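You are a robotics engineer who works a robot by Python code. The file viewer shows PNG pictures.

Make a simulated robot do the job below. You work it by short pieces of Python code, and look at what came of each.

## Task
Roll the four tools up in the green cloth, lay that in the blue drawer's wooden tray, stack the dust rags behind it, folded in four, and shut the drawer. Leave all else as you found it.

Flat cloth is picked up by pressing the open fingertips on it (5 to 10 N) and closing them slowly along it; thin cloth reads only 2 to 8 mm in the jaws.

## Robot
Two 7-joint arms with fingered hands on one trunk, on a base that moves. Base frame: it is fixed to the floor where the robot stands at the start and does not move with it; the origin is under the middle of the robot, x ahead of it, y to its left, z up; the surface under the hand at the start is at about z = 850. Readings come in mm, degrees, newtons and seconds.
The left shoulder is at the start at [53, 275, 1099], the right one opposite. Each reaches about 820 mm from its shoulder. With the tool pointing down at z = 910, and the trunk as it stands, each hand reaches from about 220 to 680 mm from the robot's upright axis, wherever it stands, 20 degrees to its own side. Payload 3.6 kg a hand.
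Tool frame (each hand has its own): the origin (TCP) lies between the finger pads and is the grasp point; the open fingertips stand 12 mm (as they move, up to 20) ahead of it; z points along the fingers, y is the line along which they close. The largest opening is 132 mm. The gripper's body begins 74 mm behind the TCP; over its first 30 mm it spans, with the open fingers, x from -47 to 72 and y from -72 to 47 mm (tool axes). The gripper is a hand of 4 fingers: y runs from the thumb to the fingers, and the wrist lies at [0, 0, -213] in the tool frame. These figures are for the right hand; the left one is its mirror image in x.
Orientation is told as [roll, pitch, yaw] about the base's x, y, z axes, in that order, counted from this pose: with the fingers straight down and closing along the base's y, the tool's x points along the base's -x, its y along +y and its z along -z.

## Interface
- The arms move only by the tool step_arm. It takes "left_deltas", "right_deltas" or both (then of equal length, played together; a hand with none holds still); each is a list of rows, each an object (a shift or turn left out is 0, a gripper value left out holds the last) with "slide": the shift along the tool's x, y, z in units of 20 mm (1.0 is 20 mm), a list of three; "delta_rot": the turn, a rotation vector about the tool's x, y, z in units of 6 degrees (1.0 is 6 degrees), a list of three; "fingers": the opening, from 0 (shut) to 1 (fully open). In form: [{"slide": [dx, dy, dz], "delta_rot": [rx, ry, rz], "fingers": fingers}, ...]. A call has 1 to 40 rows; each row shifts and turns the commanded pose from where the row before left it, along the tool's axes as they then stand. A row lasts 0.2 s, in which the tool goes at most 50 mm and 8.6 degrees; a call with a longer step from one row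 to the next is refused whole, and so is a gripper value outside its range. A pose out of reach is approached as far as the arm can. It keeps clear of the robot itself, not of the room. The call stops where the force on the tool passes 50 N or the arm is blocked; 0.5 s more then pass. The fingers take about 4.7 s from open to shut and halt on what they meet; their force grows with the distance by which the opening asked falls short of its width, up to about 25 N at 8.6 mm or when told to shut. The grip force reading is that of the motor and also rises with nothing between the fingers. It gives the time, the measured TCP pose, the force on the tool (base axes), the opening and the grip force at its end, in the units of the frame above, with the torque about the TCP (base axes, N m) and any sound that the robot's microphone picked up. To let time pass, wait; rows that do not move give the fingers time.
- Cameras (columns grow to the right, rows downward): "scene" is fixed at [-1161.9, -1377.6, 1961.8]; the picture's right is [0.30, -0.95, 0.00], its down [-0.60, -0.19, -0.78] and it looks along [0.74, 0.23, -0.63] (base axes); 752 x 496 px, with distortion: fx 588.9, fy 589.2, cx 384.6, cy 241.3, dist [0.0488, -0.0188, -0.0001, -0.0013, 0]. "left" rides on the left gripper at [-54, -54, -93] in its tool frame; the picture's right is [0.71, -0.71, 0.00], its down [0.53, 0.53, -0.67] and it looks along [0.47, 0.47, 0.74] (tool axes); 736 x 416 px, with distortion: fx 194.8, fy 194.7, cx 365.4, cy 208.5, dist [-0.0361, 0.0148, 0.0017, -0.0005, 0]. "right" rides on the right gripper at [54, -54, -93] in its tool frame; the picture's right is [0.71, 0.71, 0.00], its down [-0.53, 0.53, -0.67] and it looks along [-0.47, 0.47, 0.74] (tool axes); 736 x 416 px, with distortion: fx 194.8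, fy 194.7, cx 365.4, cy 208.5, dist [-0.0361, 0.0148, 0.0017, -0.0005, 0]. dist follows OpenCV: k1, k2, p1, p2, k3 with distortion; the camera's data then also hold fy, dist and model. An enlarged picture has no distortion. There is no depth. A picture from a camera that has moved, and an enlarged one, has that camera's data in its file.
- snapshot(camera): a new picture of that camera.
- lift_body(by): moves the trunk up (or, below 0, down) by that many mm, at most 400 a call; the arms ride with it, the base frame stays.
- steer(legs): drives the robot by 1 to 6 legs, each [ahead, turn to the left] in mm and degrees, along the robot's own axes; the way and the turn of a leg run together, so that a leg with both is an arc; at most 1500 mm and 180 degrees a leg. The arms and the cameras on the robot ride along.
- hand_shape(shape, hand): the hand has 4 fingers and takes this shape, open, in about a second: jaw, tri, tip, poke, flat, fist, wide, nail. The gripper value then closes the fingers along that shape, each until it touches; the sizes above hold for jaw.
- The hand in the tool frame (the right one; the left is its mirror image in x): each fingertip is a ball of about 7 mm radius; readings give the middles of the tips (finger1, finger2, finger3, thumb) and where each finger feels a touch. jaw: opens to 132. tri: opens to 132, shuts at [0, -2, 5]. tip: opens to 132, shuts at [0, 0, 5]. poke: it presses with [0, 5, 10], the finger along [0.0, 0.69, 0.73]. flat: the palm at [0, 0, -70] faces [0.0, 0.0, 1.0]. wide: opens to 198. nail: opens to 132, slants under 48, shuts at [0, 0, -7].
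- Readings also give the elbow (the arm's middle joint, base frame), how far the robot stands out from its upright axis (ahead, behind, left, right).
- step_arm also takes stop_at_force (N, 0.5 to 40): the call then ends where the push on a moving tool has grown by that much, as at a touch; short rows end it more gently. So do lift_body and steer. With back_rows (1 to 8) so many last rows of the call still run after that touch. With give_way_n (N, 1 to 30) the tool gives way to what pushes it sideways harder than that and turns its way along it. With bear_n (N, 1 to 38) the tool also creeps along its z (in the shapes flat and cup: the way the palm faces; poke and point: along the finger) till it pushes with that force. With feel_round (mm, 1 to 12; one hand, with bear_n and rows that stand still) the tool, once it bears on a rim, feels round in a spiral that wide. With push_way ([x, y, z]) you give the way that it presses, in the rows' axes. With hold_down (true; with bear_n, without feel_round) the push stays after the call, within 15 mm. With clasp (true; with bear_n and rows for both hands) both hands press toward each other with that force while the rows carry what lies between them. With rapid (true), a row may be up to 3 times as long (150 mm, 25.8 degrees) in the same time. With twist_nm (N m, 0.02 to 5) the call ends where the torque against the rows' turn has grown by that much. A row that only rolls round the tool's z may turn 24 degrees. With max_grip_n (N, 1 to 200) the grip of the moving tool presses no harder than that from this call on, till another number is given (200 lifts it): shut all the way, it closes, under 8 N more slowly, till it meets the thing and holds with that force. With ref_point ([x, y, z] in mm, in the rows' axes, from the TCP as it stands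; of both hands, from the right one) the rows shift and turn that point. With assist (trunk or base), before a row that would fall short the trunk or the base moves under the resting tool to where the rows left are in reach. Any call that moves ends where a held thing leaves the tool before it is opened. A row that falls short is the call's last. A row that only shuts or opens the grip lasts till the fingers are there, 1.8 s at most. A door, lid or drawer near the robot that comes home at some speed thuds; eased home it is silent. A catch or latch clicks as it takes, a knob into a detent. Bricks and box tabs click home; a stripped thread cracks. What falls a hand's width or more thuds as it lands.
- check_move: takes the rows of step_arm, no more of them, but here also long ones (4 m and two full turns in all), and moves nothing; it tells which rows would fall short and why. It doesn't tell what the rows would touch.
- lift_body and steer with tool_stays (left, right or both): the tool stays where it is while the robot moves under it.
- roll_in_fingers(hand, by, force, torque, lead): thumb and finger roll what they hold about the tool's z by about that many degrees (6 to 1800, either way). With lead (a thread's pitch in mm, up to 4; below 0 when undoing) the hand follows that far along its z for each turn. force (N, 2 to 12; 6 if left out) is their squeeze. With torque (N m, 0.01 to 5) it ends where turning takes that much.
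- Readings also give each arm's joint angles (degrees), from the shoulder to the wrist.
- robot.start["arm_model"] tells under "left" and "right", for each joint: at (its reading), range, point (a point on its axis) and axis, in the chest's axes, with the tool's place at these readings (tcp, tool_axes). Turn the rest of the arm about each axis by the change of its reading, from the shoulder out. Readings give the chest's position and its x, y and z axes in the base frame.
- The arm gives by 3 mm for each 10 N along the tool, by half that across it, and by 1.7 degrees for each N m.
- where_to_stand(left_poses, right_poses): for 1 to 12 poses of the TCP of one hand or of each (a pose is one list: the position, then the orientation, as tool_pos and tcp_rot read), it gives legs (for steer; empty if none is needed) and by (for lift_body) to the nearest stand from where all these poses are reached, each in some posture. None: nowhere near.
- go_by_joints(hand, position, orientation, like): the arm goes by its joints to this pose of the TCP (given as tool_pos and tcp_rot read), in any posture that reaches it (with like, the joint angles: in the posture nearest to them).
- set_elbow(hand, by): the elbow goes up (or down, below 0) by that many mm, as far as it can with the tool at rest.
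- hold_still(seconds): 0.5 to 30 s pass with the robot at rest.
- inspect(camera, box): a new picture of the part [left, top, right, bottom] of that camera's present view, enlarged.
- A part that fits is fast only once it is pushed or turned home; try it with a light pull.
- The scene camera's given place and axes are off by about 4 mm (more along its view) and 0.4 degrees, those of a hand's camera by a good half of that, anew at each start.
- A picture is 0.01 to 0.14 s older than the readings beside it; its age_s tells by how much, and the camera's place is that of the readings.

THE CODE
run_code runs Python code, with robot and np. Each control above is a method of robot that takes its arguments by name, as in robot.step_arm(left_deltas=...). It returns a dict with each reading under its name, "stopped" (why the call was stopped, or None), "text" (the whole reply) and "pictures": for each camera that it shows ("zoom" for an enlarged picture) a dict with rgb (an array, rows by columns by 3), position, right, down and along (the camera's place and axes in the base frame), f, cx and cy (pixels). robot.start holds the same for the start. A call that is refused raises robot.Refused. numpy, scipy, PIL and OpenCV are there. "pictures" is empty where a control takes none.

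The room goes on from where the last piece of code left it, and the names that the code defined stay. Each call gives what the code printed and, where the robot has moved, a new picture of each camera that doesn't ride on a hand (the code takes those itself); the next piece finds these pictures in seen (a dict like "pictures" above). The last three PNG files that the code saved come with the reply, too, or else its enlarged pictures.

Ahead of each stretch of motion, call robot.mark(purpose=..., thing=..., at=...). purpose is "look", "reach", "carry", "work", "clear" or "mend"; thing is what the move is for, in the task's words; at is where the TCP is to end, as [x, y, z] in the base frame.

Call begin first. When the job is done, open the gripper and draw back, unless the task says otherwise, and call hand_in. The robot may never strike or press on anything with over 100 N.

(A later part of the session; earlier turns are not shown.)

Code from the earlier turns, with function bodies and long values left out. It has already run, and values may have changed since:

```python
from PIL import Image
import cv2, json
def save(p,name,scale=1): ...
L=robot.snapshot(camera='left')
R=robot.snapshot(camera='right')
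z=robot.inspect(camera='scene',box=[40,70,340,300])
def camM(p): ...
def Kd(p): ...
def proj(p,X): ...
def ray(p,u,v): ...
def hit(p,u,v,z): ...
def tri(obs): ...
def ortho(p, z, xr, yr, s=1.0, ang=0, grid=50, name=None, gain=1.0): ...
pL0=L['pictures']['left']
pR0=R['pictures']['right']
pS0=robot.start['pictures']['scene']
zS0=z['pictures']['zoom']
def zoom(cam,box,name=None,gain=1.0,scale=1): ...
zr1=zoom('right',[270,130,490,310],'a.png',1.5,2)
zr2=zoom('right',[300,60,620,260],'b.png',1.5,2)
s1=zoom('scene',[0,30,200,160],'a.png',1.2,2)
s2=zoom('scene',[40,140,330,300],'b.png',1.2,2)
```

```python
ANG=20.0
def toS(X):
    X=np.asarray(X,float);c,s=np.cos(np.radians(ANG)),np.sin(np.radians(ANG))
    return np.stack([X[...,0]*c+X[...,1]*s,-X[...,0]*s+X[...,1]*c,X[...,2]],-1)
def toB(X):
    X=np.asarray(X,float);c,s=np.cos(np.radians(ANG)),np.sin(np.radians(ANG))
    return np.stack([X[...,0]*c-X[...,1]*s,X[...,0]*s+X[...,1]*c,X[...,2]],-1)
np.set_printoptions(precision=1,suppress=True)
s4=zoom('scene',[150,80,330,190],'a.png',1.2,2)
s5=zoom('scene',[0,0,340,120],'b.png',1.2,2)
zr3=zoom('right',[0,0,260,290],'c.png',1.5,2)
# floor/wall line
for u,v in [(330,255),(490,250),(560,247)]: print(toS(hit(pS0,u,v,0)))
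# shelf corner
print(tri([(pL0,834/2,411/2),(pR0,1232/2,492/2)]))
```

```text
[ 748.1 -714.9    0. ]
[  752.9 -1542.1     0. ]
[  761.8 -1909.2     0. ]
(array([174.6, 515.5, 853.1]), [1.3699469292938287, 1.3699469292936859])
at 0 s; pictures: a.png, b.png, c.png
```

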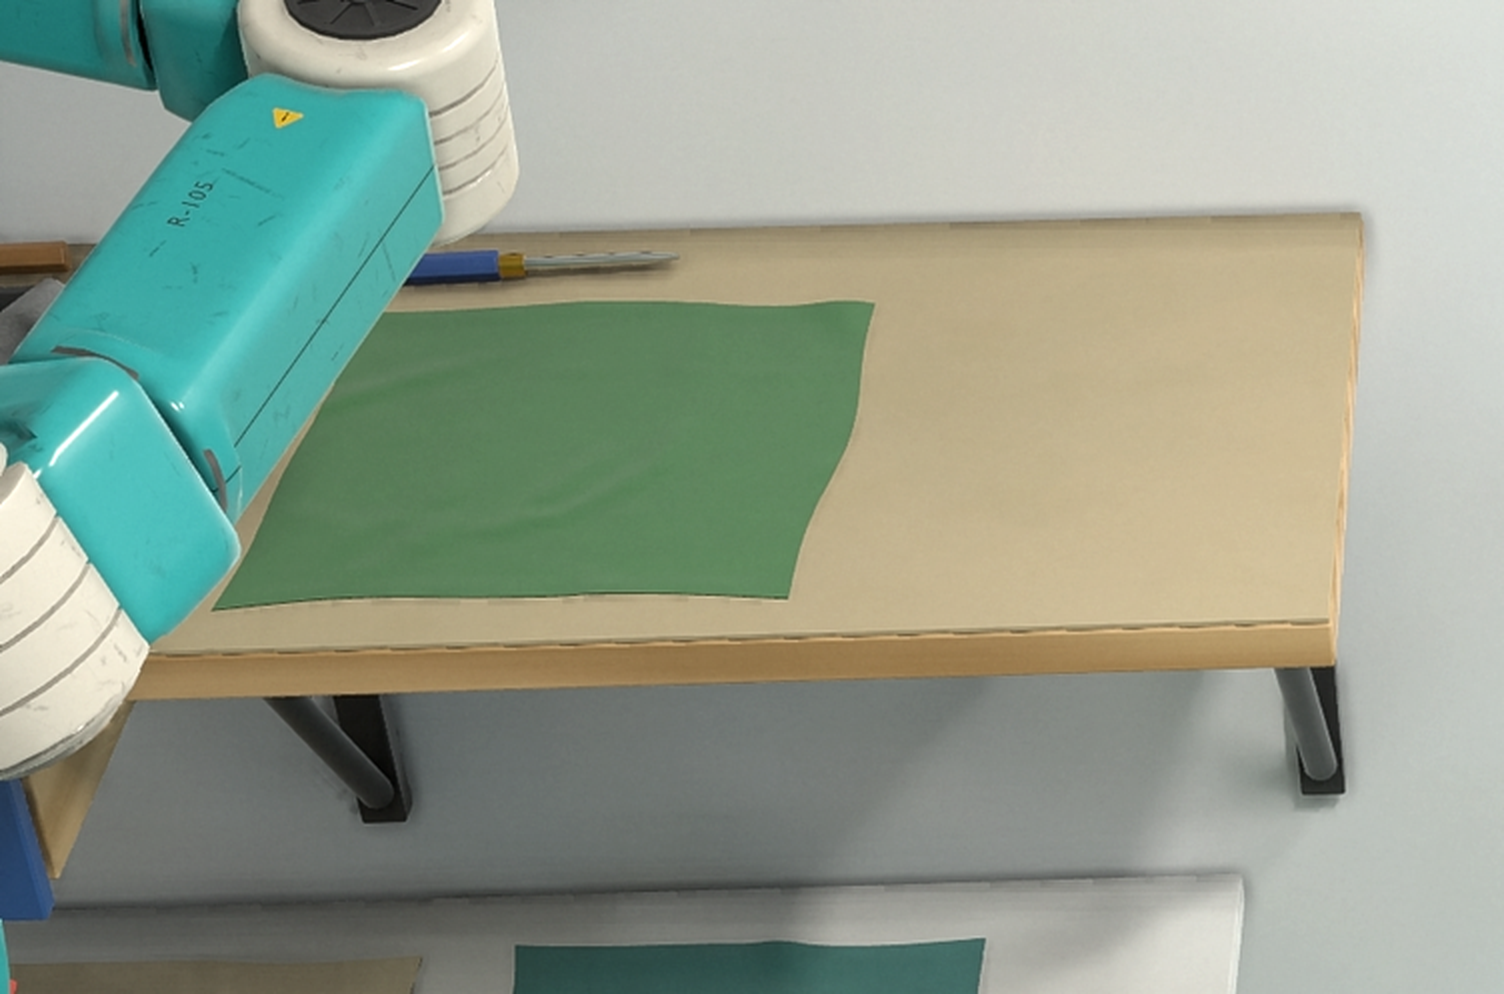

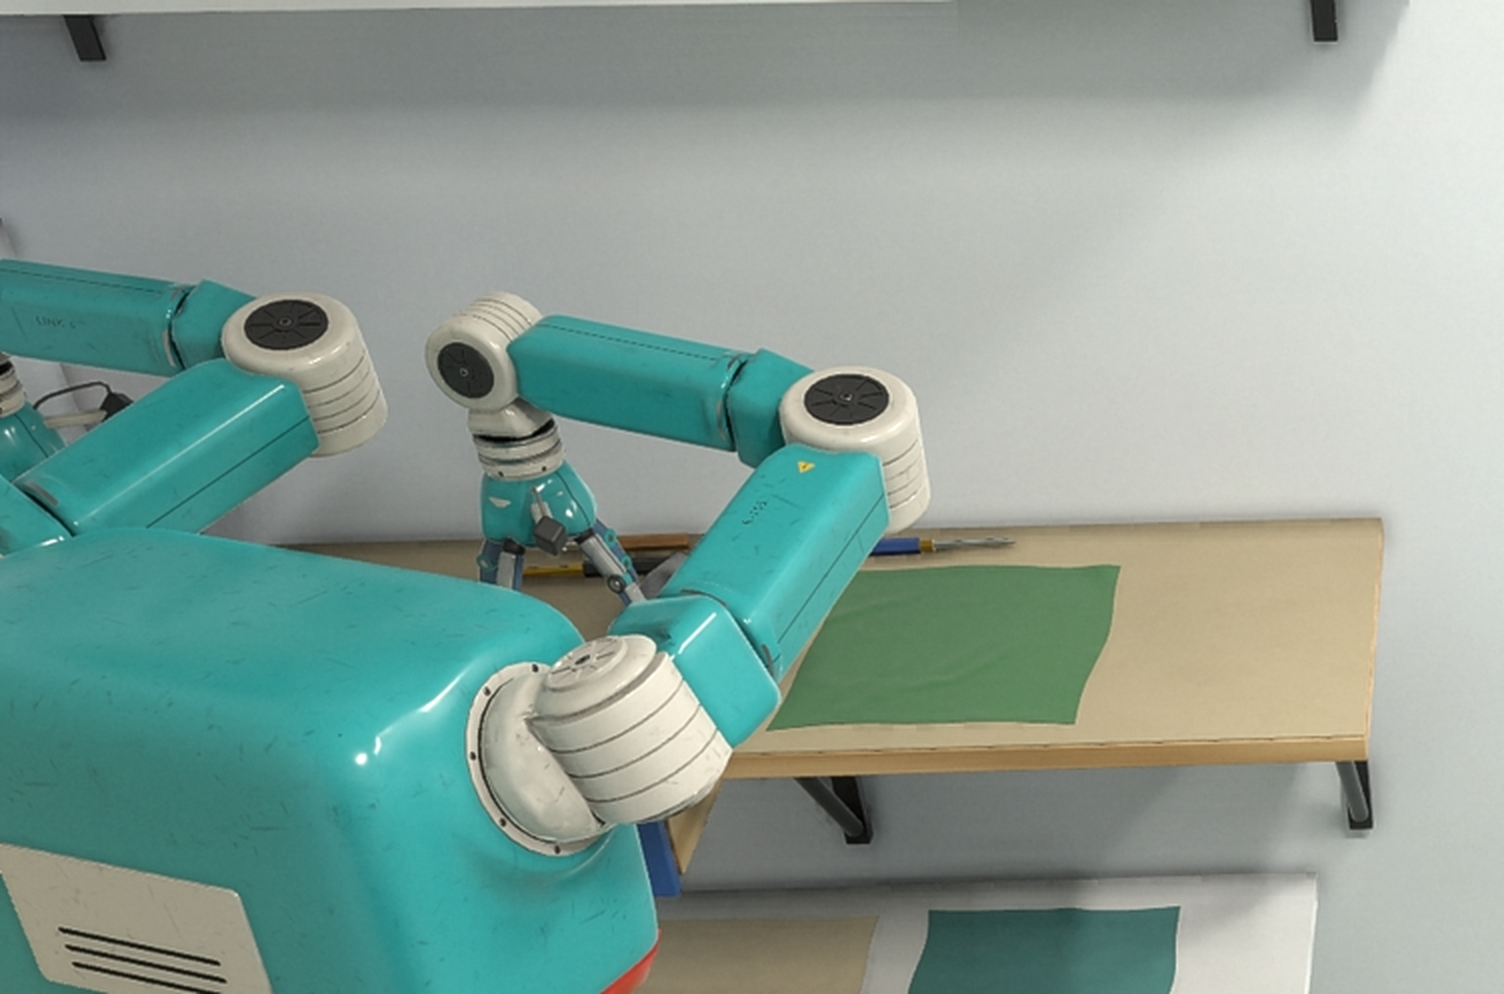

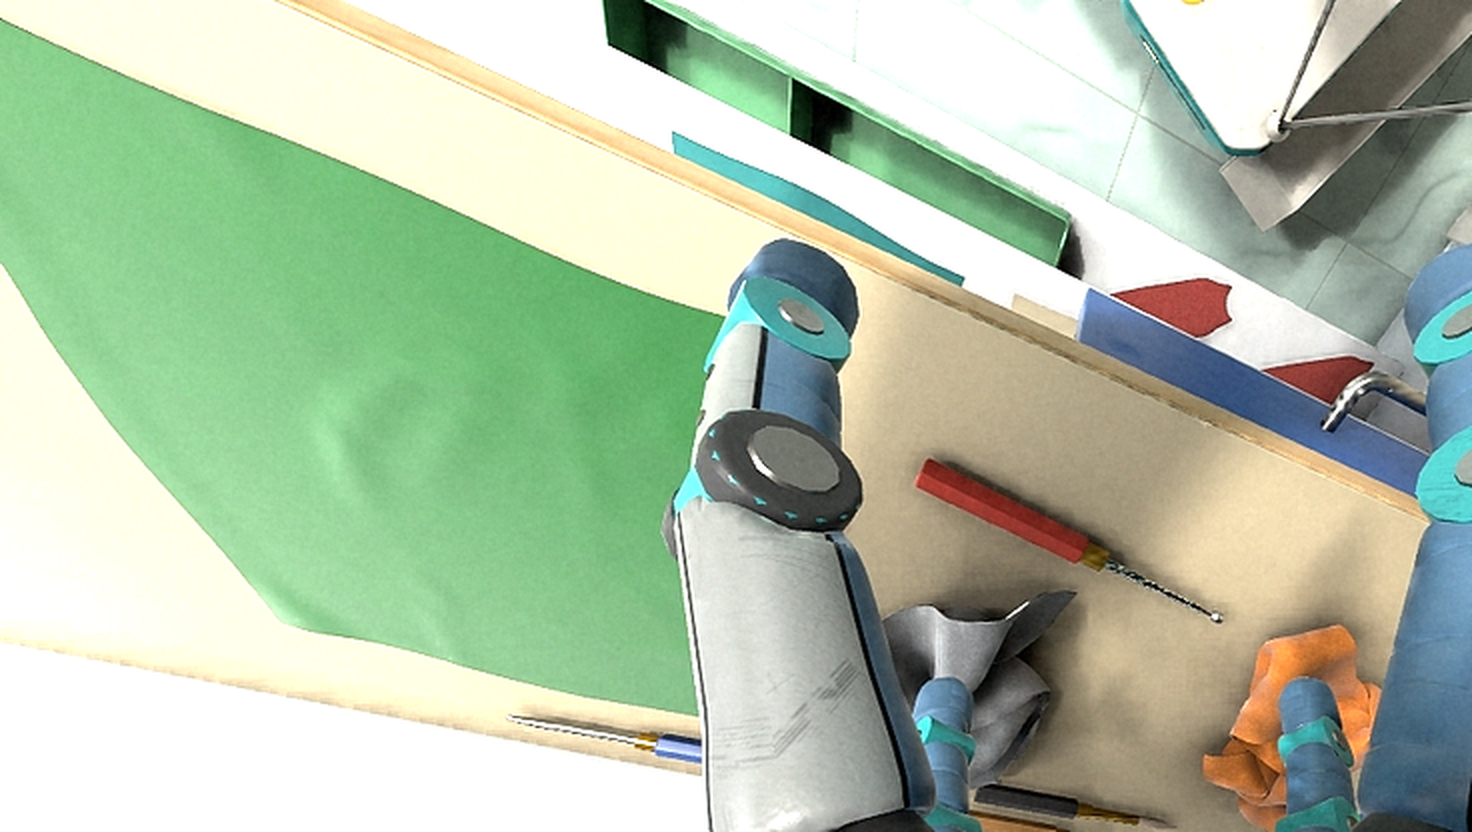

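```python
def hitA(p,u,v,a):
    c,r=ray(p,u,v);c=toS(c);r=toS(r);return c+r*(a-c[0])/r[0]
def hs(p,u,v,z): return toS(hit(p,u,v,z))
print('top shelf corners scene',hs(s4,1330/2,620/2,850),hs(s4,1360/2,213/2,850))
print('thick',hitA(s4,1332/2,664/2,343))
print('green',[hs(s4,u/2,v/2,851) for u,v in [(213,609),(789,598),(875,303)]])
print('blue tool',[hs(s4,u/2,v/2,857) for u,v in [(420,268),(498,266),(678,258)]])
print('upper shelf',hitA(s5,1325/2,41/2,735),hitA(s5,92/2,60/2,735),hitA(s5,500/2,8/2,485),hitA(s5,500/2,8/2,435))
m=hitA(s2,1340/2,292/2,735);print('mid back',m, hs(s2,1318/2,524/2,m[2]))
m=hitA(s2,1438/2,570/2,735);print('low back',m, hs(s2,1426/2,838/2,m[2]),hs(s2,112/2,892/2,m[2]))
print('drawer corner',tri([(s2,594/2,315/2),(zr2,300/2,168/2)]), toS(tri([(s2,594/2,315/2),(zr2,300/2,168/2)])[0]))
for a in (325,335,345):
    print(a,'drawer',hitA(zr2,300/2,168/2,a),hitA(zr2,645/2,368/2,a),hitA(zr2,1165/2,650/2,a),hitA(zr2,790/2,405/2,a))
print('red',[hs(zr1,u/2,v/2,857) for u,v in [(345,157),(608,280),(826,391)]])
print('black',[hs(zr1,u/2,v/2,857) for u,v in [(436,677),(598,700),(758,727)]])
print('orange',[hs(zr1,u/2,v/2,857) for u,v in [(430,722),(563,742),(708,766)]])
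print('black scene',[hs(s1,u/2,v/2,857) for u,v in [(998,623)]],'orange',hs(s1,1175/2,574/2,857))
print('orange tri',toS(tri([(s1,1000/2,623/2),(zr1,598/2,700/2)])[0]))
print('edge',[hs(zr2,u/2,v/2,850) for u,v in [(0,152),(780,500),(1388,772)]])
print('left cam corners',hs(pL0,834/2,411/2,850),hs(pL0,135/2,165/2,850),hs(pL0,1170/2,2/2,850))
ortho(pR0,850,(250,800),(-500,500),1.45,ang=20,name='a.png',gain=1.3);
```

```text
top shelf corners scene [ 348.2 -701.3  850. ] [ 747.4 -694.   850. ]
thick [ 343.  -701.   830.9]
green [array([ 376.8, -211. ,  851. ]), array([ 375.6, -462.3,  851. ]), array([ 657.5, -464.4,  851. ])]
blue tool [array([ 692.2, -240.3,  857. ]), array([ 692.7, -277.9,  857. ]), array([ 697.6, -364.3,  857. ])]
upper shelf [ 735.  -681.5 1282.6] [ 735.   320.4 1280.3] [ 485.  -113.6 1386.9] [ 435.  -132.7 1400.9]
mid back [ 735.  -600.   461.8] [ 402.2 -605.8  461.8]
low back [ 735.  -663.   149.9] [ 369.3 -669.5  149.9] [350.3 417.  149.9]
drawer corner (array([372. ,  17.3, 704.9]), [0.6538340245909775, 0.6538340245910242]) [ 355.5 -111.   704.9]
325 drawer [ 325.  -118.3  841.7] [325.  -14.2 864.9] [325.  190.8 887.4] [325.   62.  823.8]
335 drawer [ 335.  -116.1  797.2] [335.    8.  824.8] [335.  252.3 851.6] [335.   98.7 775.8]
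345 drawer [ 345.  -113.9  752.7] [345.   30.1 784.7] [345.  313.8 815.9] [345.  135.5 727.9]
red [array([ 419.9, -158.8,  857. ]), array([428.2, -77.8, 857. ]), array([440.5,   7.3, 857. ])]
black [array([687.8, -62.1, 857. ]), array([675.8,  18.4, 857. ]), array([667.3, 106. , 857. ])]
orange [array([735.5, -52.6, 857. ]), array([727.7,  18.8, 857. ]), array([721.1, 103.5, 857. ])]
black scene [array([658.9,  14.7, 857. ])] orange [712.5 -64.2 857. ]
orange tri [742.3  45.3 818.4]
edge [array([ 351.2, -187.5,  850. ]), array([346.7,  65.1, 850. ]), array([340.4, 430. , 850. ])]
left cam corners [336.6 427.8 850. ] [733.8 439.6 850. ] [344.  194.2 850. ]
at 0 s; pictures: a.png
```

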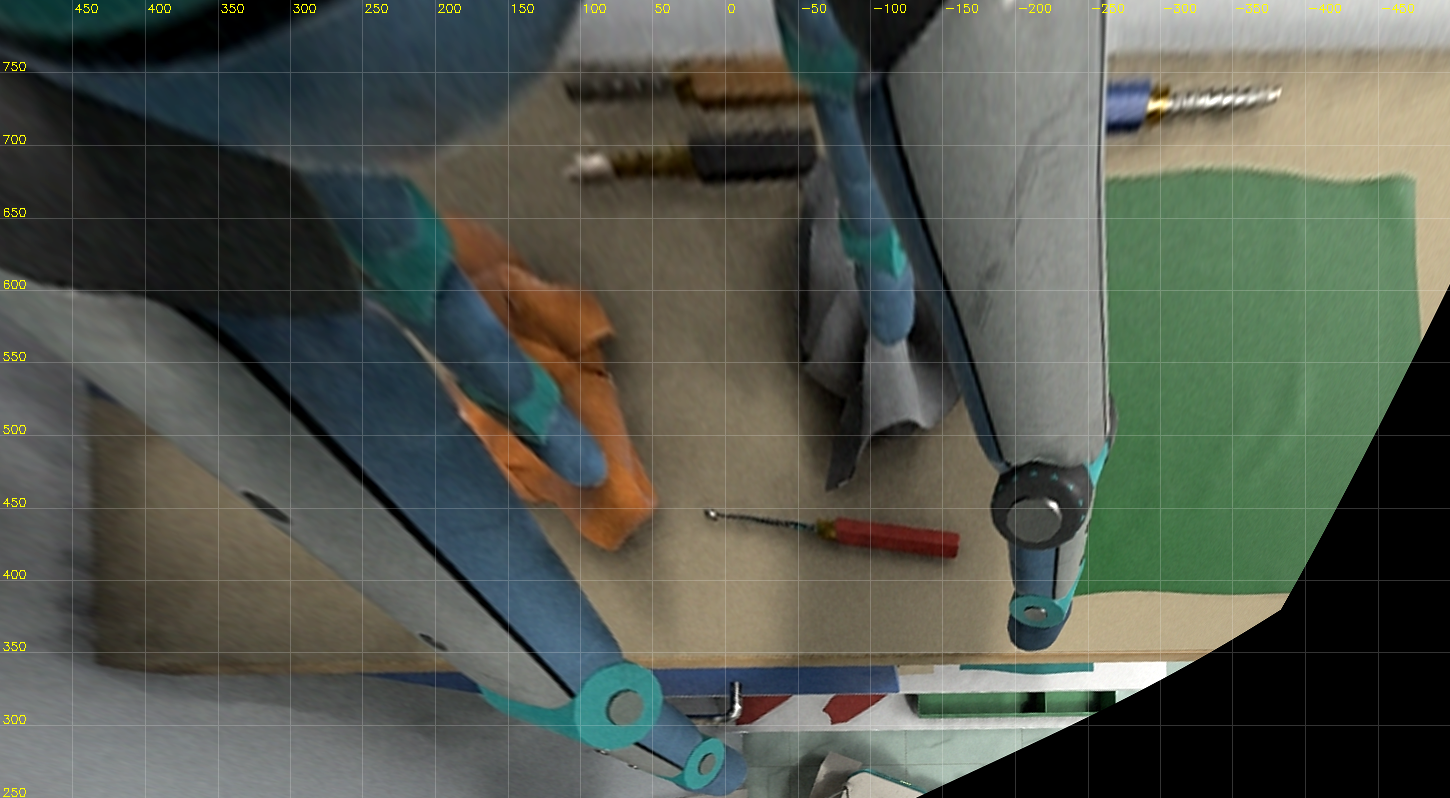

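```python
from scipy.spatial.transform import Rotation as Rot, Slerp
from scipy.optimize import least_squares
ANG=20.5
R0=np.diag([-1.,1,-1])
def rpy2R(r): return Rot.from_euler('xyz',r,degrees=True).as_matrix()@R0
def R2rpy(Rm): return Rot.from_matrix(Rm@R0.T).as_euler('xyz',degrees=True)
def Rz(d): return Rot.from_euler('z',d,degrees=True).as_matrix()
def Ry(d): return Rot.from_euler('y',d,degrees=True).as_matrix()
def Rx(d): return Rot.from_euler('x',d,degrees=True).as_matrix()
AM=robot.start['arm_model']
def fk(h,q):
    m=AM[h];Rm=np.eye(3);t=np.zeros(3);pts=[]
    for i in range(7):
        ax=np.array(m['axis'][i]);ax=ax/np.linalg.norm(ax);p=np.array(m['point'][i])
        pts.append(Rm@p+t)
        Ri=Rot.from_rotvec(ax*np.radians(q[i]-m['at'][i])).as_matrix()
        t=t+Rm@(p-Ri@p);Rm=Rm@Ri
    T=np.array(m['tool_axes']).T
    return Rm@np.array(m['tcp'])+t,Rm@T,np.array(pts)
st=robot.start
C0=np.array(st['chest axes']).T;c0=np.array(st['chest position'])
for h in ('left','right'):
    p,Rm,pts=fk(h,st[h+'_joint angles']);print(h,C0@p+c0,R2rpy(C0@Rm),C0@pts[3]+c0)
def chest(a,b,hd,dz=0):
    Rb=Rz(hd);o=toB([a,b,0]);return Rb@C0,o+Rb@(c0+[0,0,dz])
def ik(h,P,Rm,ch,q0,w=0.02):
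    Cc,cc=ch;rg=np.array(AM[h]['range'])
    def f(q):
        p,Rq,_=fk(h,q)
        return np.r_[Cc@p+cc-P,Rot.from_matrix((Cc@Rq)@Rm.T).as_rotvec()*200,w*(q-q0)]
    s=least_squares(f,np.clip(q0,rg[:,0]+3.1,rg[:,1]-3.1),bounds=(rg[:,0]+3,rg[:,1]-3))
    return s.x,np.linalg.norm(s.fun[:6]),toS(Cc@fk(h,s.x)[2][3]+cc)
# orientation in the shelf frame: spin about own z, then lean (fingers toward the wall for +), side lean (fingers toward +b for +)
def ori(spin=0,lean=0,side=0,az=0): return Rz(ANG)@Rz(az)@Rx(side)@Ry(-lean)@Rz(spin)@R0
print(toS(ori(0,30)[:,2]),toS(ori(0,0,30)[:,2]))
for u,v,zz in [(222,341,40),(152,441,30),(50,405,40),(190,316,200),(128,392,200),(68,378,200)]: print(hit(pS0,u,v,zz))
ch=chest(40,-340,ANG)
qn=np.array([80,30,-64,80,100,-90,0.])
for h,P,o in [('left',[720,-20,860],ori(90,25)),('left',[720,-20,860],ori(-90,25)),('left',[700,-240,860],ori(90,25)),('left',[425,-120,860],ori(90,0)),('left',[550,340,870],ori(0,25,0,40)),('left',[380,-220,860],ori(0,0)),('right',[650,-335,860],ori(0,0)),('right',[380,-450,860],ori(0,0))]:
    print(h,P,ik(h,toB(P),o,ch,qn))
```

```text
left [309.7 489.8 980.3] [0.4 0.3 0.2] [ 354.4  205.2 1151.3]
right [353.9  25.2 982.7] [ 0.4 -0.6 -0.2] [ 361.9 -262.3 1152.6]
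[ 0.5 -0.  -0.9] [ 0.   0.5 -0.9]
[ 240.5 -207.    40. ]
[-249.4 -201.9   30. ]
[-233.7  250.9   40. ]
[ 204.  -112.9  200. ]
[-186.5 -107.4  200. ]
[-197.   137.6  200. ]
left [720, -20, 860] (array([  81.1,   51.4,  -76.1,   64.2,   79.4,  -61.8, -146.9]), np.float64(0.03253400188912227), array([ 365.5,   93.1, 1084.9]))
left [720, -20, 860] (array([ 75.7,  49.7, -64.7,  64.1,  72. , -67.2,  31.6]), np.float64(0.00974277641221859), array([ 363.8,   93.4, 1061.4]))
left [700, -240, 860] (array([  91.6,   28. ,  -83.9,   61. ,   75.6,  -65.9, -123.4]), np.float64(0.0278898074332877), array([ 406.3,  -38.6, 1095.1]))
left [425, -120, 860] (array([  73. ,   62.9,  -65.5,  123.1,   87.7,  -89. , -104.9]), np.float64(0.01793288546174669), array([ 322.9,  150.8, 1079.2]))
left [550, 340, 870] (array([ 107.9,   88.5, -144. ,   90.5,   52.6,  -29.8, -169. ]), np.float64(69.38628486303156), array([ 216.8,  208. , 1190.4]))
left [380, -220, 860] (array([ 145.8,   22.3, -144. ,  124.2,  151.9,  -20. ,  142.9]), np.float64(0.049463736208224196), array([ 295.3, -130.5, 1334.8]))
right [650, -335, 860] (array([ 98.2,  -2.7, -77.9,  11.2,  94.8, -84.3, -57.4]), np.float64(14.05897833032757), array([ 373.5, -474.9, 1084.1]))
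right [380, -450, 860] (array([ 78.5,  43.2, -68. , 124.3,  85.5, -93. ,   5.9]), np.float64(0.008132050483278195), array([ 380.7, -739.2, 1060. ]))
at 0 s; pictures: none, as the robot has not moved
```

```python
s6=zoom('scene',[0,180,260,460],'a.png',1.2,2)
```

```text
at 0 s; pictures: a.png
```

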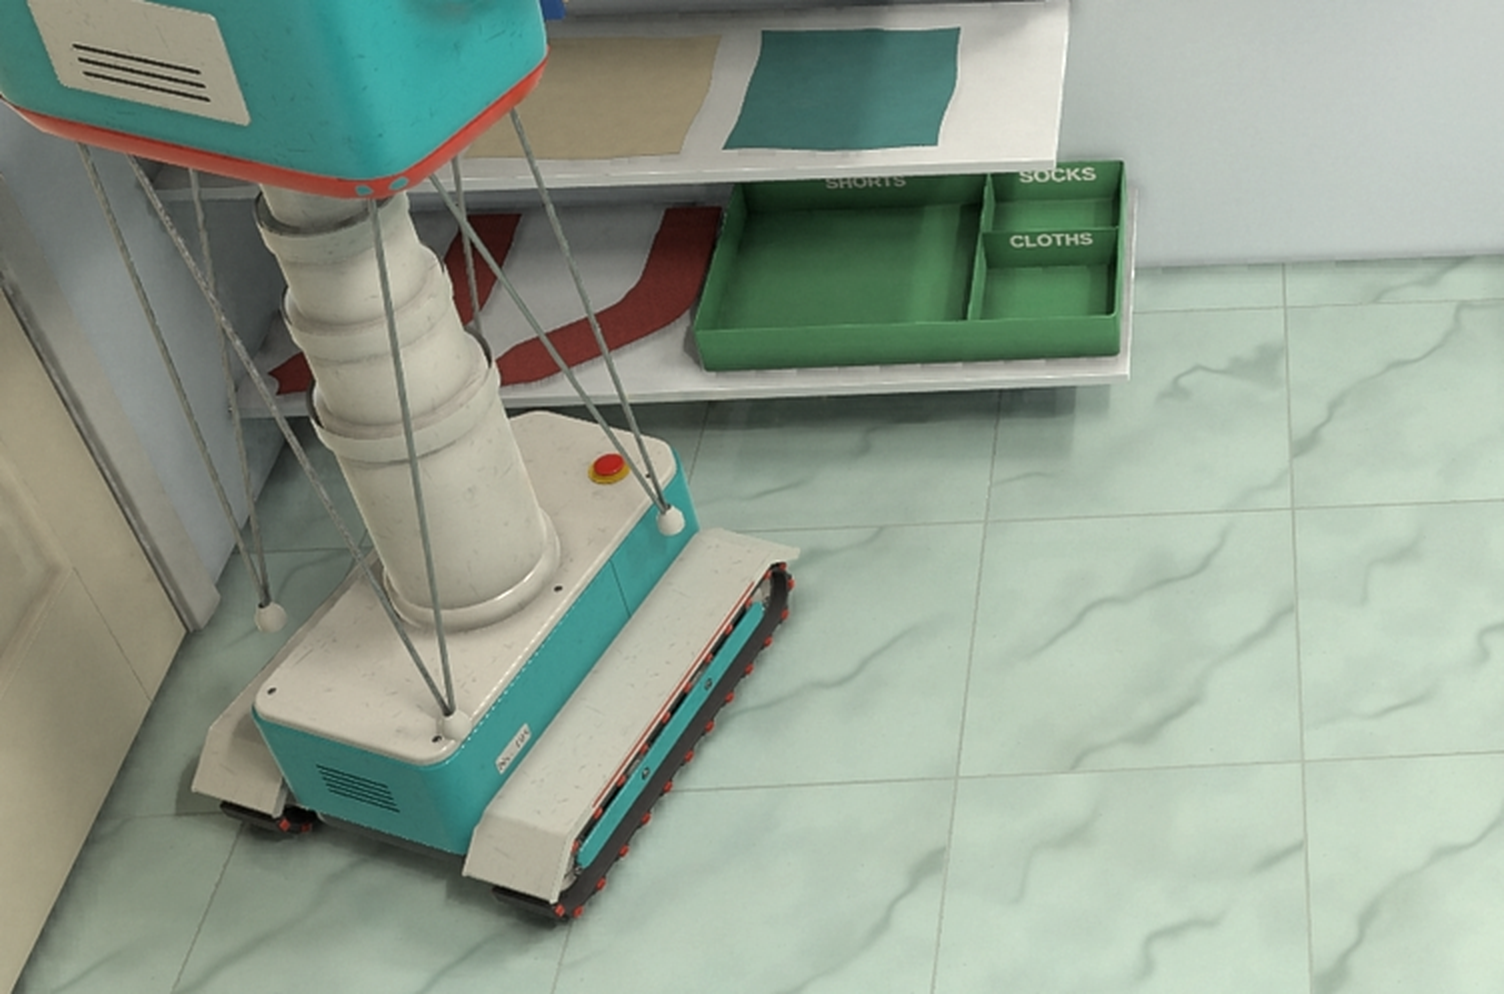

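```python
S={'last':robot.start}
def upd(r):
    S['last']=r; return r
def pose(h):
    r=S['last'];return np.array(r[h+'_tool_pos'],float),rpy2R(r[h+'_tcp_rot'])
def rep(r=None,hands=('left','right')):
    r=r or S['last']
    print('t',r['time_s'],'stopped',r['stopped'])
    for h in hands:
        Rm=Rz(-ANG)@rpy2R(r[h+'_tcp_rot'])
        print(h,toS(r[h+'_tool_pos']),'rpyS',R2rpy(Rm),'F',toS(r[h+'_force']),'w',r[h+'_gripper_width'],'g',r[h+'_grasp_force'],'q',np.round(r[h+'_joint angles']).astype(int),'elb',toS(r[h+'_elbow']).round())
    x,y,hd=r['robot x, y, heading'];print('base',toS([x,y,0])[:2],round(hd-ANG,1),'chest z',r['chest position'][2])
    for k in r:
        if 'sound' in k or 'touch' in k or 'heard' in k: print(k,r[k])
robot.mark(purpose='reach',thing='the four tools',at=list(toB([600,-20,980])))
r=upd(robot.steer(legs=[[0,-88],[330,0]]));rep();print(r['text'])
```

```text
t 7.7 stopped None
left [ 326.  -772.2  979.1] rpyS [   0.6    0.4 -107.3] F [-0.2  0.6 -0.1] w 131.8 g 0.0 q [  93    3   83  121  -98 -112  -18] elb [  60. -742. 1080.]
right [-130.4 -673.5  980.4] rpyS [   0.3   -0.4 -107.7] F [0.5 0.1 0. ] w 131.8 g 0.1 q [101  24 -64 100 100 -97   8] elb [-406. -593. 1152.]
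base [ -48.6 -328.7] -107.8 chest z 1075.1
time_s: 7.7
left_tool_pos: [575.8, -609.1, 979.1]
left_tcp_rot: [0.6, 0.4, -86.8]
left_force: [-0.4, 0.5, -0.1]
left_wrist_torque: [-0.08, -0.07, -0.01]
left_gripper_width: 131.8
left_grasp_force: 0.0
left_shape: jaw
left_fingertips: [[-73.2, 0.2, 4.6], [-0.7, 73.7, 4.6], [73.1, -0.4, 4.8], [0.3, -71.9, 4.7]]
left_joint angles: [93.1, 3.2, 83.2, 121.2, -98.5, -111.7, -17.5]
left_elbow: [315.9, -674.0, 1080.0]
right_tool_pos: [113.7, -676.5, 980.4]
right_tcp_rot: [0.3, -0.4, -87.2]
right_force: [0.4, 0.3, 0.0]
right_wrist_torque: [-0.05, 0.06, 0.0]
right_gripper_width: 131.8
right_grasp_force: 0.1
right_shape: jaw
right_fingertips: [[72.3, -0.5, 5.3], [-0.2, 71.6, 5.3], [-71.5, 0.1, 5.5], [0.6, -72.9, 5.4]]
right_joint angles: [101.4, 23.9, -64.3, 99.6, 100.3, -97.3, 8.0]
right_elbow: [-172.0, -697.9, 1152.2]
trunk travel left (down, up): [-352.0, 323.0]
robot x, y, heading: [69.6, -324.9, -87.3]
stands out: [440.0, 250.0, 570.0, 350.0]
chest position: [72.7, -338.4, 1075.1]
chest axes: [[0.0516, -0.9967, -0.0634], [0.9987, 0.0516, 0.0005], [0.0028, -0.0633, 0.998]]
at 8 s; pictures: scene
```

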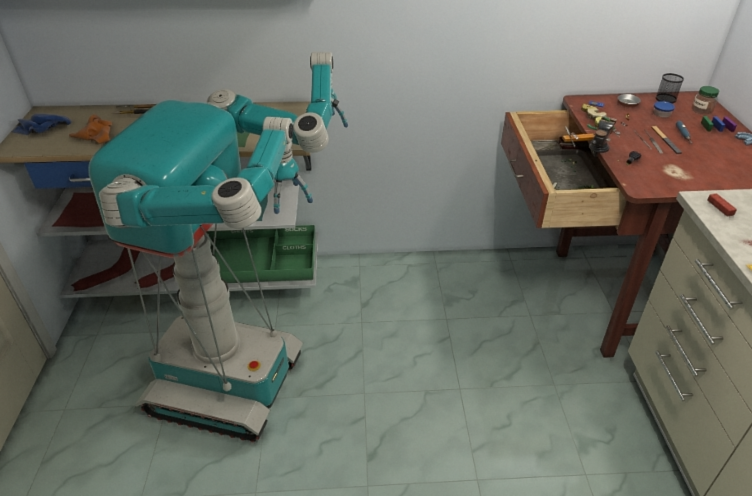

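```python
def snap(cam): return robot.snapshot(camera=cam)['pictures'][cam]
s7=zoom('scene',[0,90,150,200],'a.png',1.3,2)
s8=zoom('scene',[0,150,200,320],'b.png',1.3,2)
pL1=snap('left');save(pL1,'c.png',2)
```

```text
at 8 s; pictures: a.png, b.png, c.png
```

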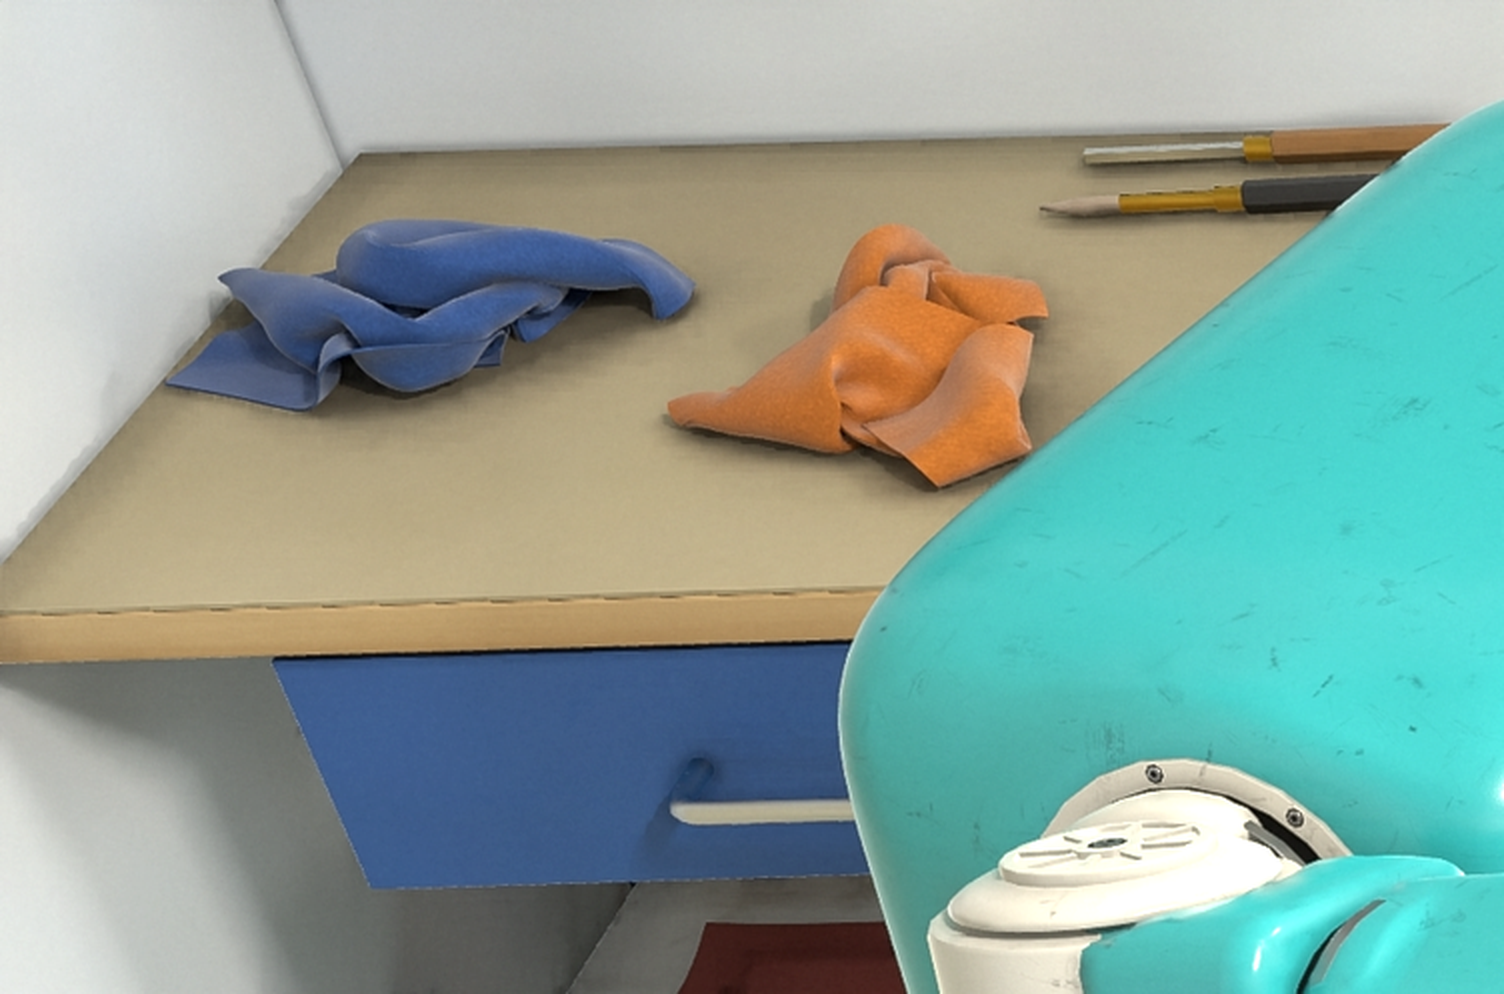

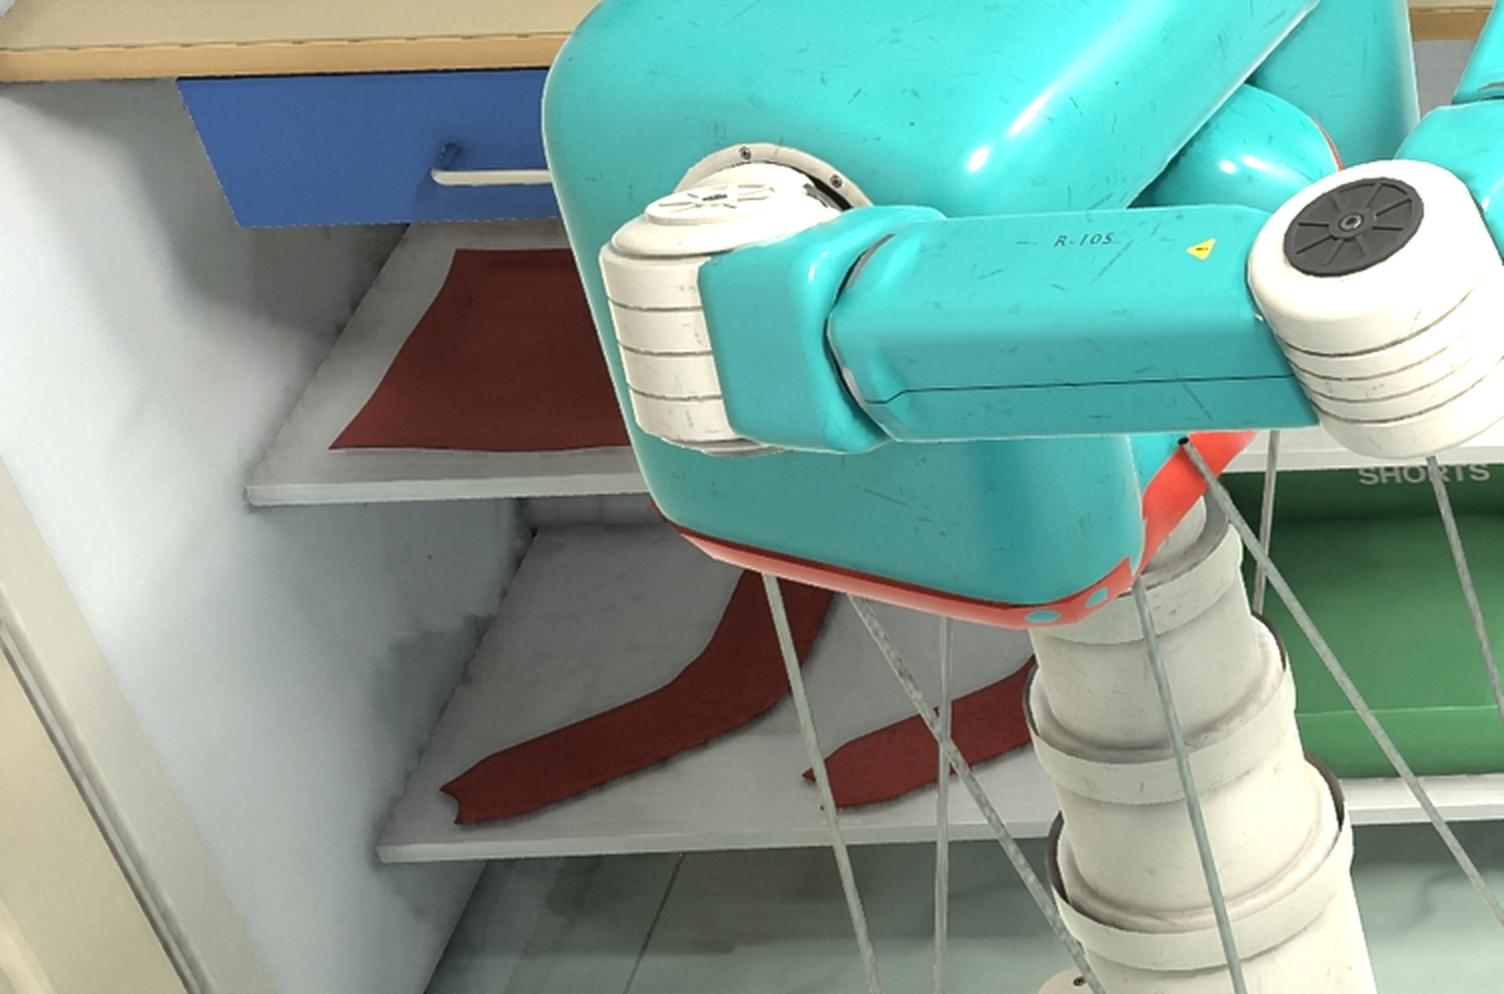

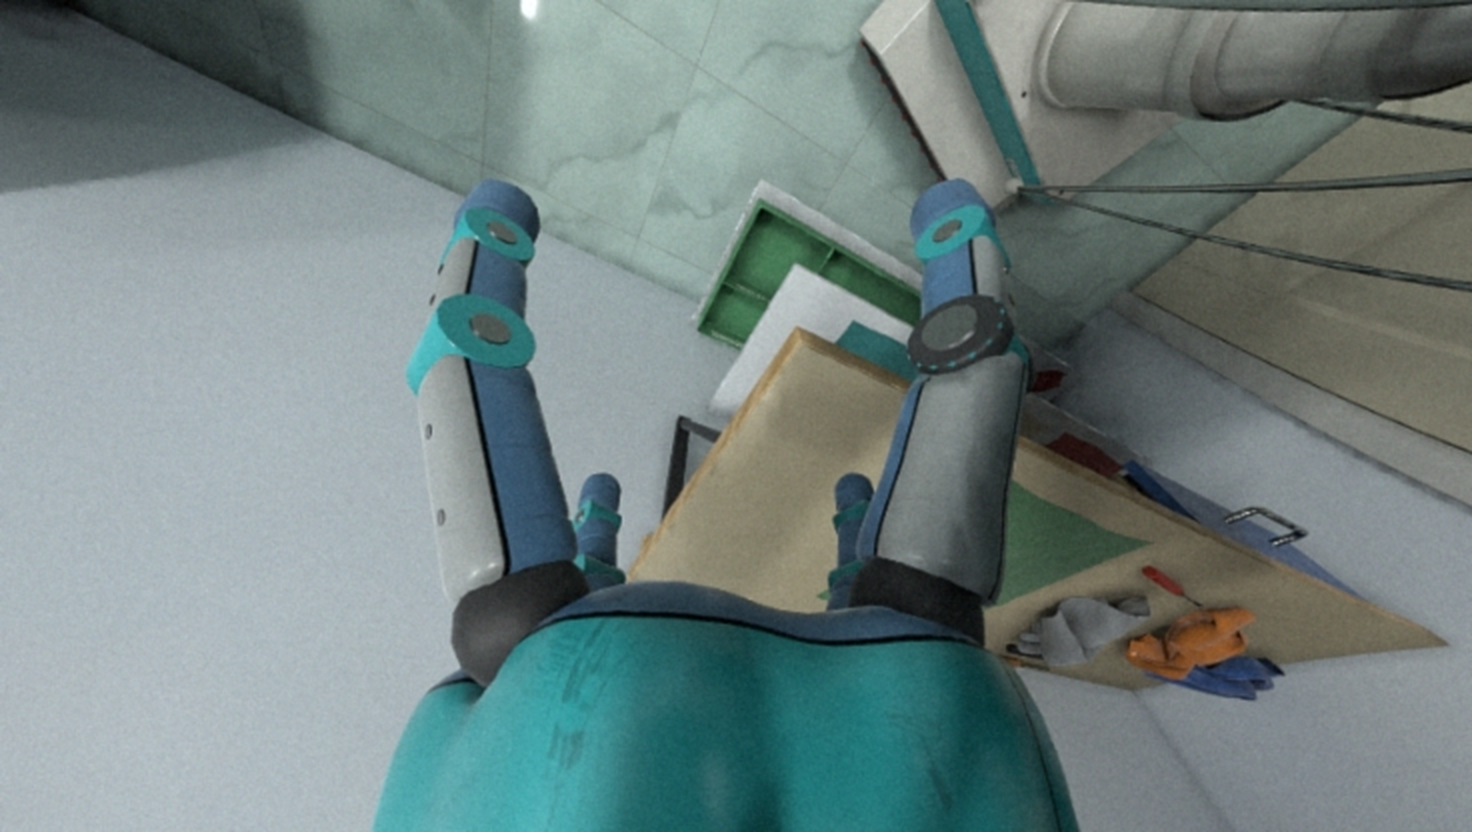

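```python
def rows_from(P0,Rr0,seq):
    rows=[];P=P0.copy();Rr=Rr0.copy()
    for Pn,Rn,f in seq:
        d={'slide':(Rr.T@(Pn-P)/20).tolist(),'delta_rot':(np.degrees(Rot.from_matrix(Rr.T@Rn).as_rotvec())/6).tolist()}
        if f is not None: d['fingers']=float(np.clip(f,0,1))
        rows.append(d);P=Pn;Rr=Rn
    return rows
def plan(wps,v=35,w=7,smooth=True,ease=True):
    # wps: {hand:[(P_shelf or None, R_base or None, opening_mm or None),...]} equal lengths
    hs_=list(wps);n=len(wps[hs_[0]]);K={}
    for h in hs_:
        P,Rr=pose(h);k=[(P,Rr,None)]
        for (p,o,f) in wps[h]:
            k.append((k[-1][0] if p is None else toB(p),k[-1][1] if o is None else o,None if f is None else f/132.))
        K[h]=k
    vs=v if np.ndim(v) else [v]*n
    T=[0]
    for i in range(n):
        t=0.3
        for h in hs_:
            a,b=K[h][i],K[h][i+1]
            t=max(t,np.linalg.norm(b[0]-a[0])/vs[i],np.degrees(Rot.from_matrix(a[1].T@b[1]).magnitude())/w)
        T.append(T[-1]+t)
    T=np.array(T);N=int(np.ceil(T[-1]-1e-6));ts=np.arange(1,N+1)*T[-1]/N
    if ease and T[-1]>1.5:
        N=N+1;u=np.ones(N);u[0]=u[-1]=0.5;ts=np.cumsum(u)/u.sum()*T[-1]
    ts=np.minimum(ts,T[-1]);out={}
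    for h in hs_:
        k=K[h];Ps=np.array([x[0] for x in k]);sl=Slerp(T,Rot.from_matrix([x[1] for x in k]))
        PP=np.stack([np.interp(ts,T,Ps[:,j]) for j in range(3)],1)
        if smooth and len(PP)>3:
            Q=np.vstack([Ps[0],PP]);Q2=Q.copy();Q2[1:-1]=0.2*Q[:-2]+0.6*Q[1:-1]+0.2*Q[2:];PP=Q2[1:]
        RR=sl(ts).as_matrix();seq=[]
        for t,p,r in zip(ts,PP,RR):
            i=min(int(np.searchsorted(T,t-1e-6)),n);seq.append((p,r,k[max(i,1)][2]))
        out[h+'_deltas']=rows_from(k[0][0],k[0][1],seq)
    return out
def run(rows,**kw):
    n=len(next(iter(rows.values())))
    for i in range(0,n,40):
        r=upd(robot.step_arm(**{k:v[i:i+40] for k,v in rows.items()},**kw))
        if r['stopped']: break
    return r
def chk(rows):
    r=robot.check_move(**{k:v[:40] for k,v in rows.items()});return r['text']
def go(wps,v=35,w=7,smooth=True,ease=True,**kw): return run(plan(wps,v,w,smooth,ease),**kw)
def curchest():
    r=S['last'];return np.array(r['chest axes']).T,np.array(r['chest position'])
def rel(p):
    x,y,hd=S['last']['robot x, y, heading'];return toS(np.array([x,y,0])+Rz(hd)@np.array(p,float))
def mark(purpose,thing,at): robot.mark(purpose=purpose,thing=thing,at=[float(x) for x in toB(at)])
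hd=S['last']['robot x, y, heading'][2]-ANG
pr=rel([400,-270,1000]);pl=rel([413,245,990])
ol=ori(90,0,0,hd);print(pr,pl)
ql,e,el=ik('left',toB(pl),ol,curchest(),np.array([73,60,-65,120,88,-89,-105.]));print(ql,e,el)
# joint-line preview
qa=np.array(S['last']['left_joint angles']);Cc,cc=curchest()
for t in np.linspace(0,1,9):
    p,Rm,pts=fk('left',qa+(ql-qa)*t);print(toS(Cc@p+cc),toS(Cc@pts[5]+cc))
print(chk(plan({'right':[(pr,ori(0,0,0,hd),None)]})))
```

```text
[-427.9 -627.  1000. ] [  58.4 -796.8  990. ]
[  84.9   66.5  -56.4  113.4  103.3 -101.4 -112.9] 0.00344948350017747 [ 335.8 -743.3 1139.6]
[ 326.3 -771.4  981.1] [ 323.8 -771.8 1193.9]
[ 379.3 -850.  1103.3] [ 319.8 -739.4 1275.2]
[ 374.5 -882.9 1260.9] [ 290.2 -703.8 1339.2]
[ 294.3 -881.8 1389.9] [ 239.5 -676.4 1380. ]
[ 164.3 -874.  1435.6] [ 177.2 -665.7 1393.7]
[  41.2 -875.5 1380. ] [ 115.7 -676.1 1379.7]
[ -21.3 -877.3 1249.9] [  68.4 -706.4 1339.7]
[  -6.3 -855.6 1101.4] [  46.9 -750.3 1278.5]
[  58.4 -796.8  990. ] [  58.4 -796.9 1202.9]
every row is in reach
right fingertips at the last pose, as now bent (base frame): [[-184.0, -664.0, 997.0], [-109.0, -733.0, 997.0], [-177.0, -808.0, 997.0], [-254.0, -739.0, 997.0]]
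at 8 s; pictures: scene
```

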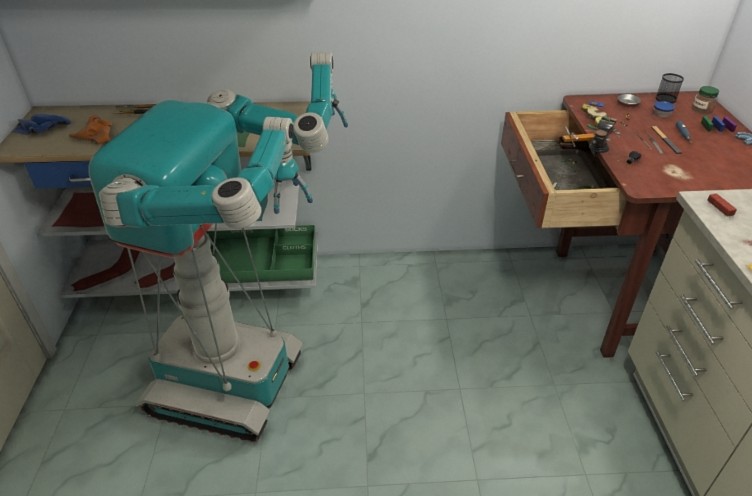

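```python
mark('reach','the four tools',pl)
go({'right':[(pr,ori(0,0,0,hd),None)]},v=45)
try:
    r=upd(robot.go_by_joints(hand='left',position=toB(pl).tolist(),orientation=R2rpy(ol).tolist(),like=ql.tolist()))
except robot.Refused as e: print('refused',e)
rep()
```

```text
refused it found no way there; nothing moved
t 10.4 stopped None
left [ 326.6 -771.3  979. ] rpyS [   0.5    0.3 -107.2] F [0.1 0.2 0.2] w 131.8 g 0.1 q [  93    3   83  121  -99 -112  -17] elb [  60. -742. 1080.]
right [-426.5 -625.9 1001.9] rpyS [   0.2   -0.2 -107.6] F [ 0.2 -0.2  0. ] w 131.8 g 0.1 q [  83   73  -53  117  106 -102  -25] elb [-611. -413. 1145.]
base [ -48.8 -328.6] -107.8 chest z 1073.7
at 10 s; pictures: scene
```

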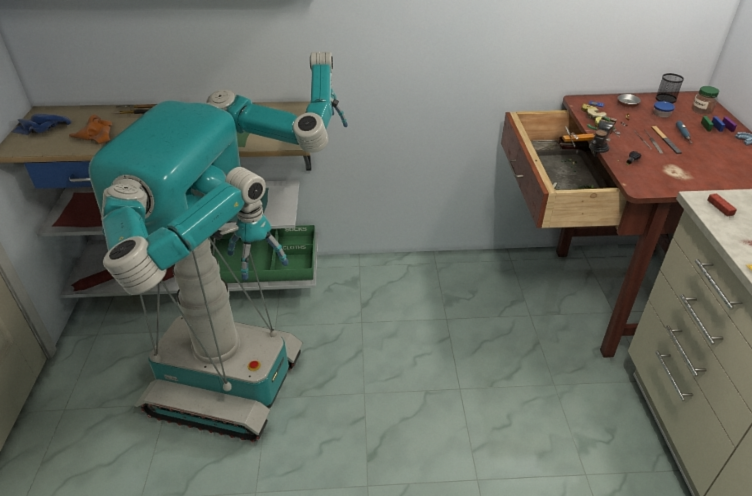

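```python
from scipy.optimize import minimize
qa=np.array(S['last']['left_joint angles']);Cc,cc=curchest()
def dev(q1,q2):
    P=np.array([Cc@fk('left',q1+(q2-q1)*t)[0]+cc for t in np.linspace(0,1,9)])
    d=P[-1]-P[0];t=np.clip((P-P[0])@d/(d@d),0,1)
    return np.linalg.norm(P-P[0]-np.outer(t,d),axis=1).max(),min(P[0,2],P[-1,2])-P[:,2].min(),np.linalg.norm(np.diff(P,axis=0),axis=1).sum(),P
rg=np.array(AM['left']['range'])
def cost(q):
    a=dev(qa,q);b=dev(q,ql)
    return a[2]+b[2]+5*max(0,a[0]-130)+5*max(0,b[0]-130)+20*max(0,a[1]-25)+20*max(0,b[1]-25)+0.3*np.abs(q-(qa+ql)/2).sum()+20*max(0,940-min(a[3][:,2].min(),b[3][:,2].min()))
s=minimize(cost,np.array([60,25,10,70,0,-105,-60.]),method='Powell',bounds=[(l+6,h-6) for l,h in rg],options={'maxfev':2500})
qv=s.x;print(qv,s.fun)
for a in (dev(qa,qv),dev(qv,ql)): print(a[:3]);print(toS(a[3]).round())
p,Rm,pts=fk('left',qv);print(toS(Cc@pts[3]+cc),toS((Cc@Rm)[:,2]))
```

```text
[  86.    30.6   10.    65.8   -0.  -109.   -65.1] 1019.8177964602836
(np.float64(130.00014077420084), np.float64(0.0), np.float64(533.8844738063585))
[[  327.  -771.   981.]
 [  349.  -838.  1034.]
 [  352.  -896.  1097.]
 [  336.  -945.  1157.]
 [  304.  -985.  1205.]
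 [  262. -1018.  1234.]
 [  216. -1044.  1240.]
 [  175. -1065.  1224.]
 [  146. -1079.  1189.]]
(np.float64(112.31092809738684), np.float64(0.0), np.float64(465.89152059039293))
[[  146. -1079.  1189.]
 [  119. -1065.  1219.]
 [   87. -1044.  1231.]
 [   55. -1018.  1222.]
 [   28.  -986.  1193.]
 [   13.  -949.  1147.]
 [   14.  -906.  1093.]
 [   30.  -855.  1037.]
 [   60.  -796.   989.]]
[ 179.8 -774.9 1101.8] [ 0.1 -0.7 -0.7]
at 10 s; pictures: none, as the robot has not moved
```

```python
try:
    r=upd(robot.go_by_joints(hand='left',position=(Cc@p+cc).tolist(),orientation=R2rpy(Cc@Rm).tolist(),like=qv.tolist()));rep(hands=['left'])
    r=upd(robot.go_by_joints(hand='left',position=toB(pl).tolist(),orientation=R2rpy(ol).tolist(),like=ql.tolist()));rep(hands=['left'])
except robot.Refused as e: print('refused',e)
```

```text
t 13.9 stopped None
left [  146.6 -1078.8  1188.8] rpyS [ 12.1  42.7 112.3] F [-0.3 -0.1  0.2] w 131.8 g 0.1 q [  86   31   10   66    1 -109  -65] elb [ 182. -775. 1103.]
base [ -48.7 -328.7] -107.8 chest z 1075.5
t 16.7 stopped None
left [  58.5 -796.4  990.3] rpyS [ -0.2   0.1 -17.8] F [-0.2 -0.   0.3] w 131.8 g 0.0 q [  84   66  -54  113  103 -103 -112] elb [ 336. -744. 1134.]
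base [ -48.7 -328.7] -107.8 chest z 1075.5
at 17 s; pictures: scene
```

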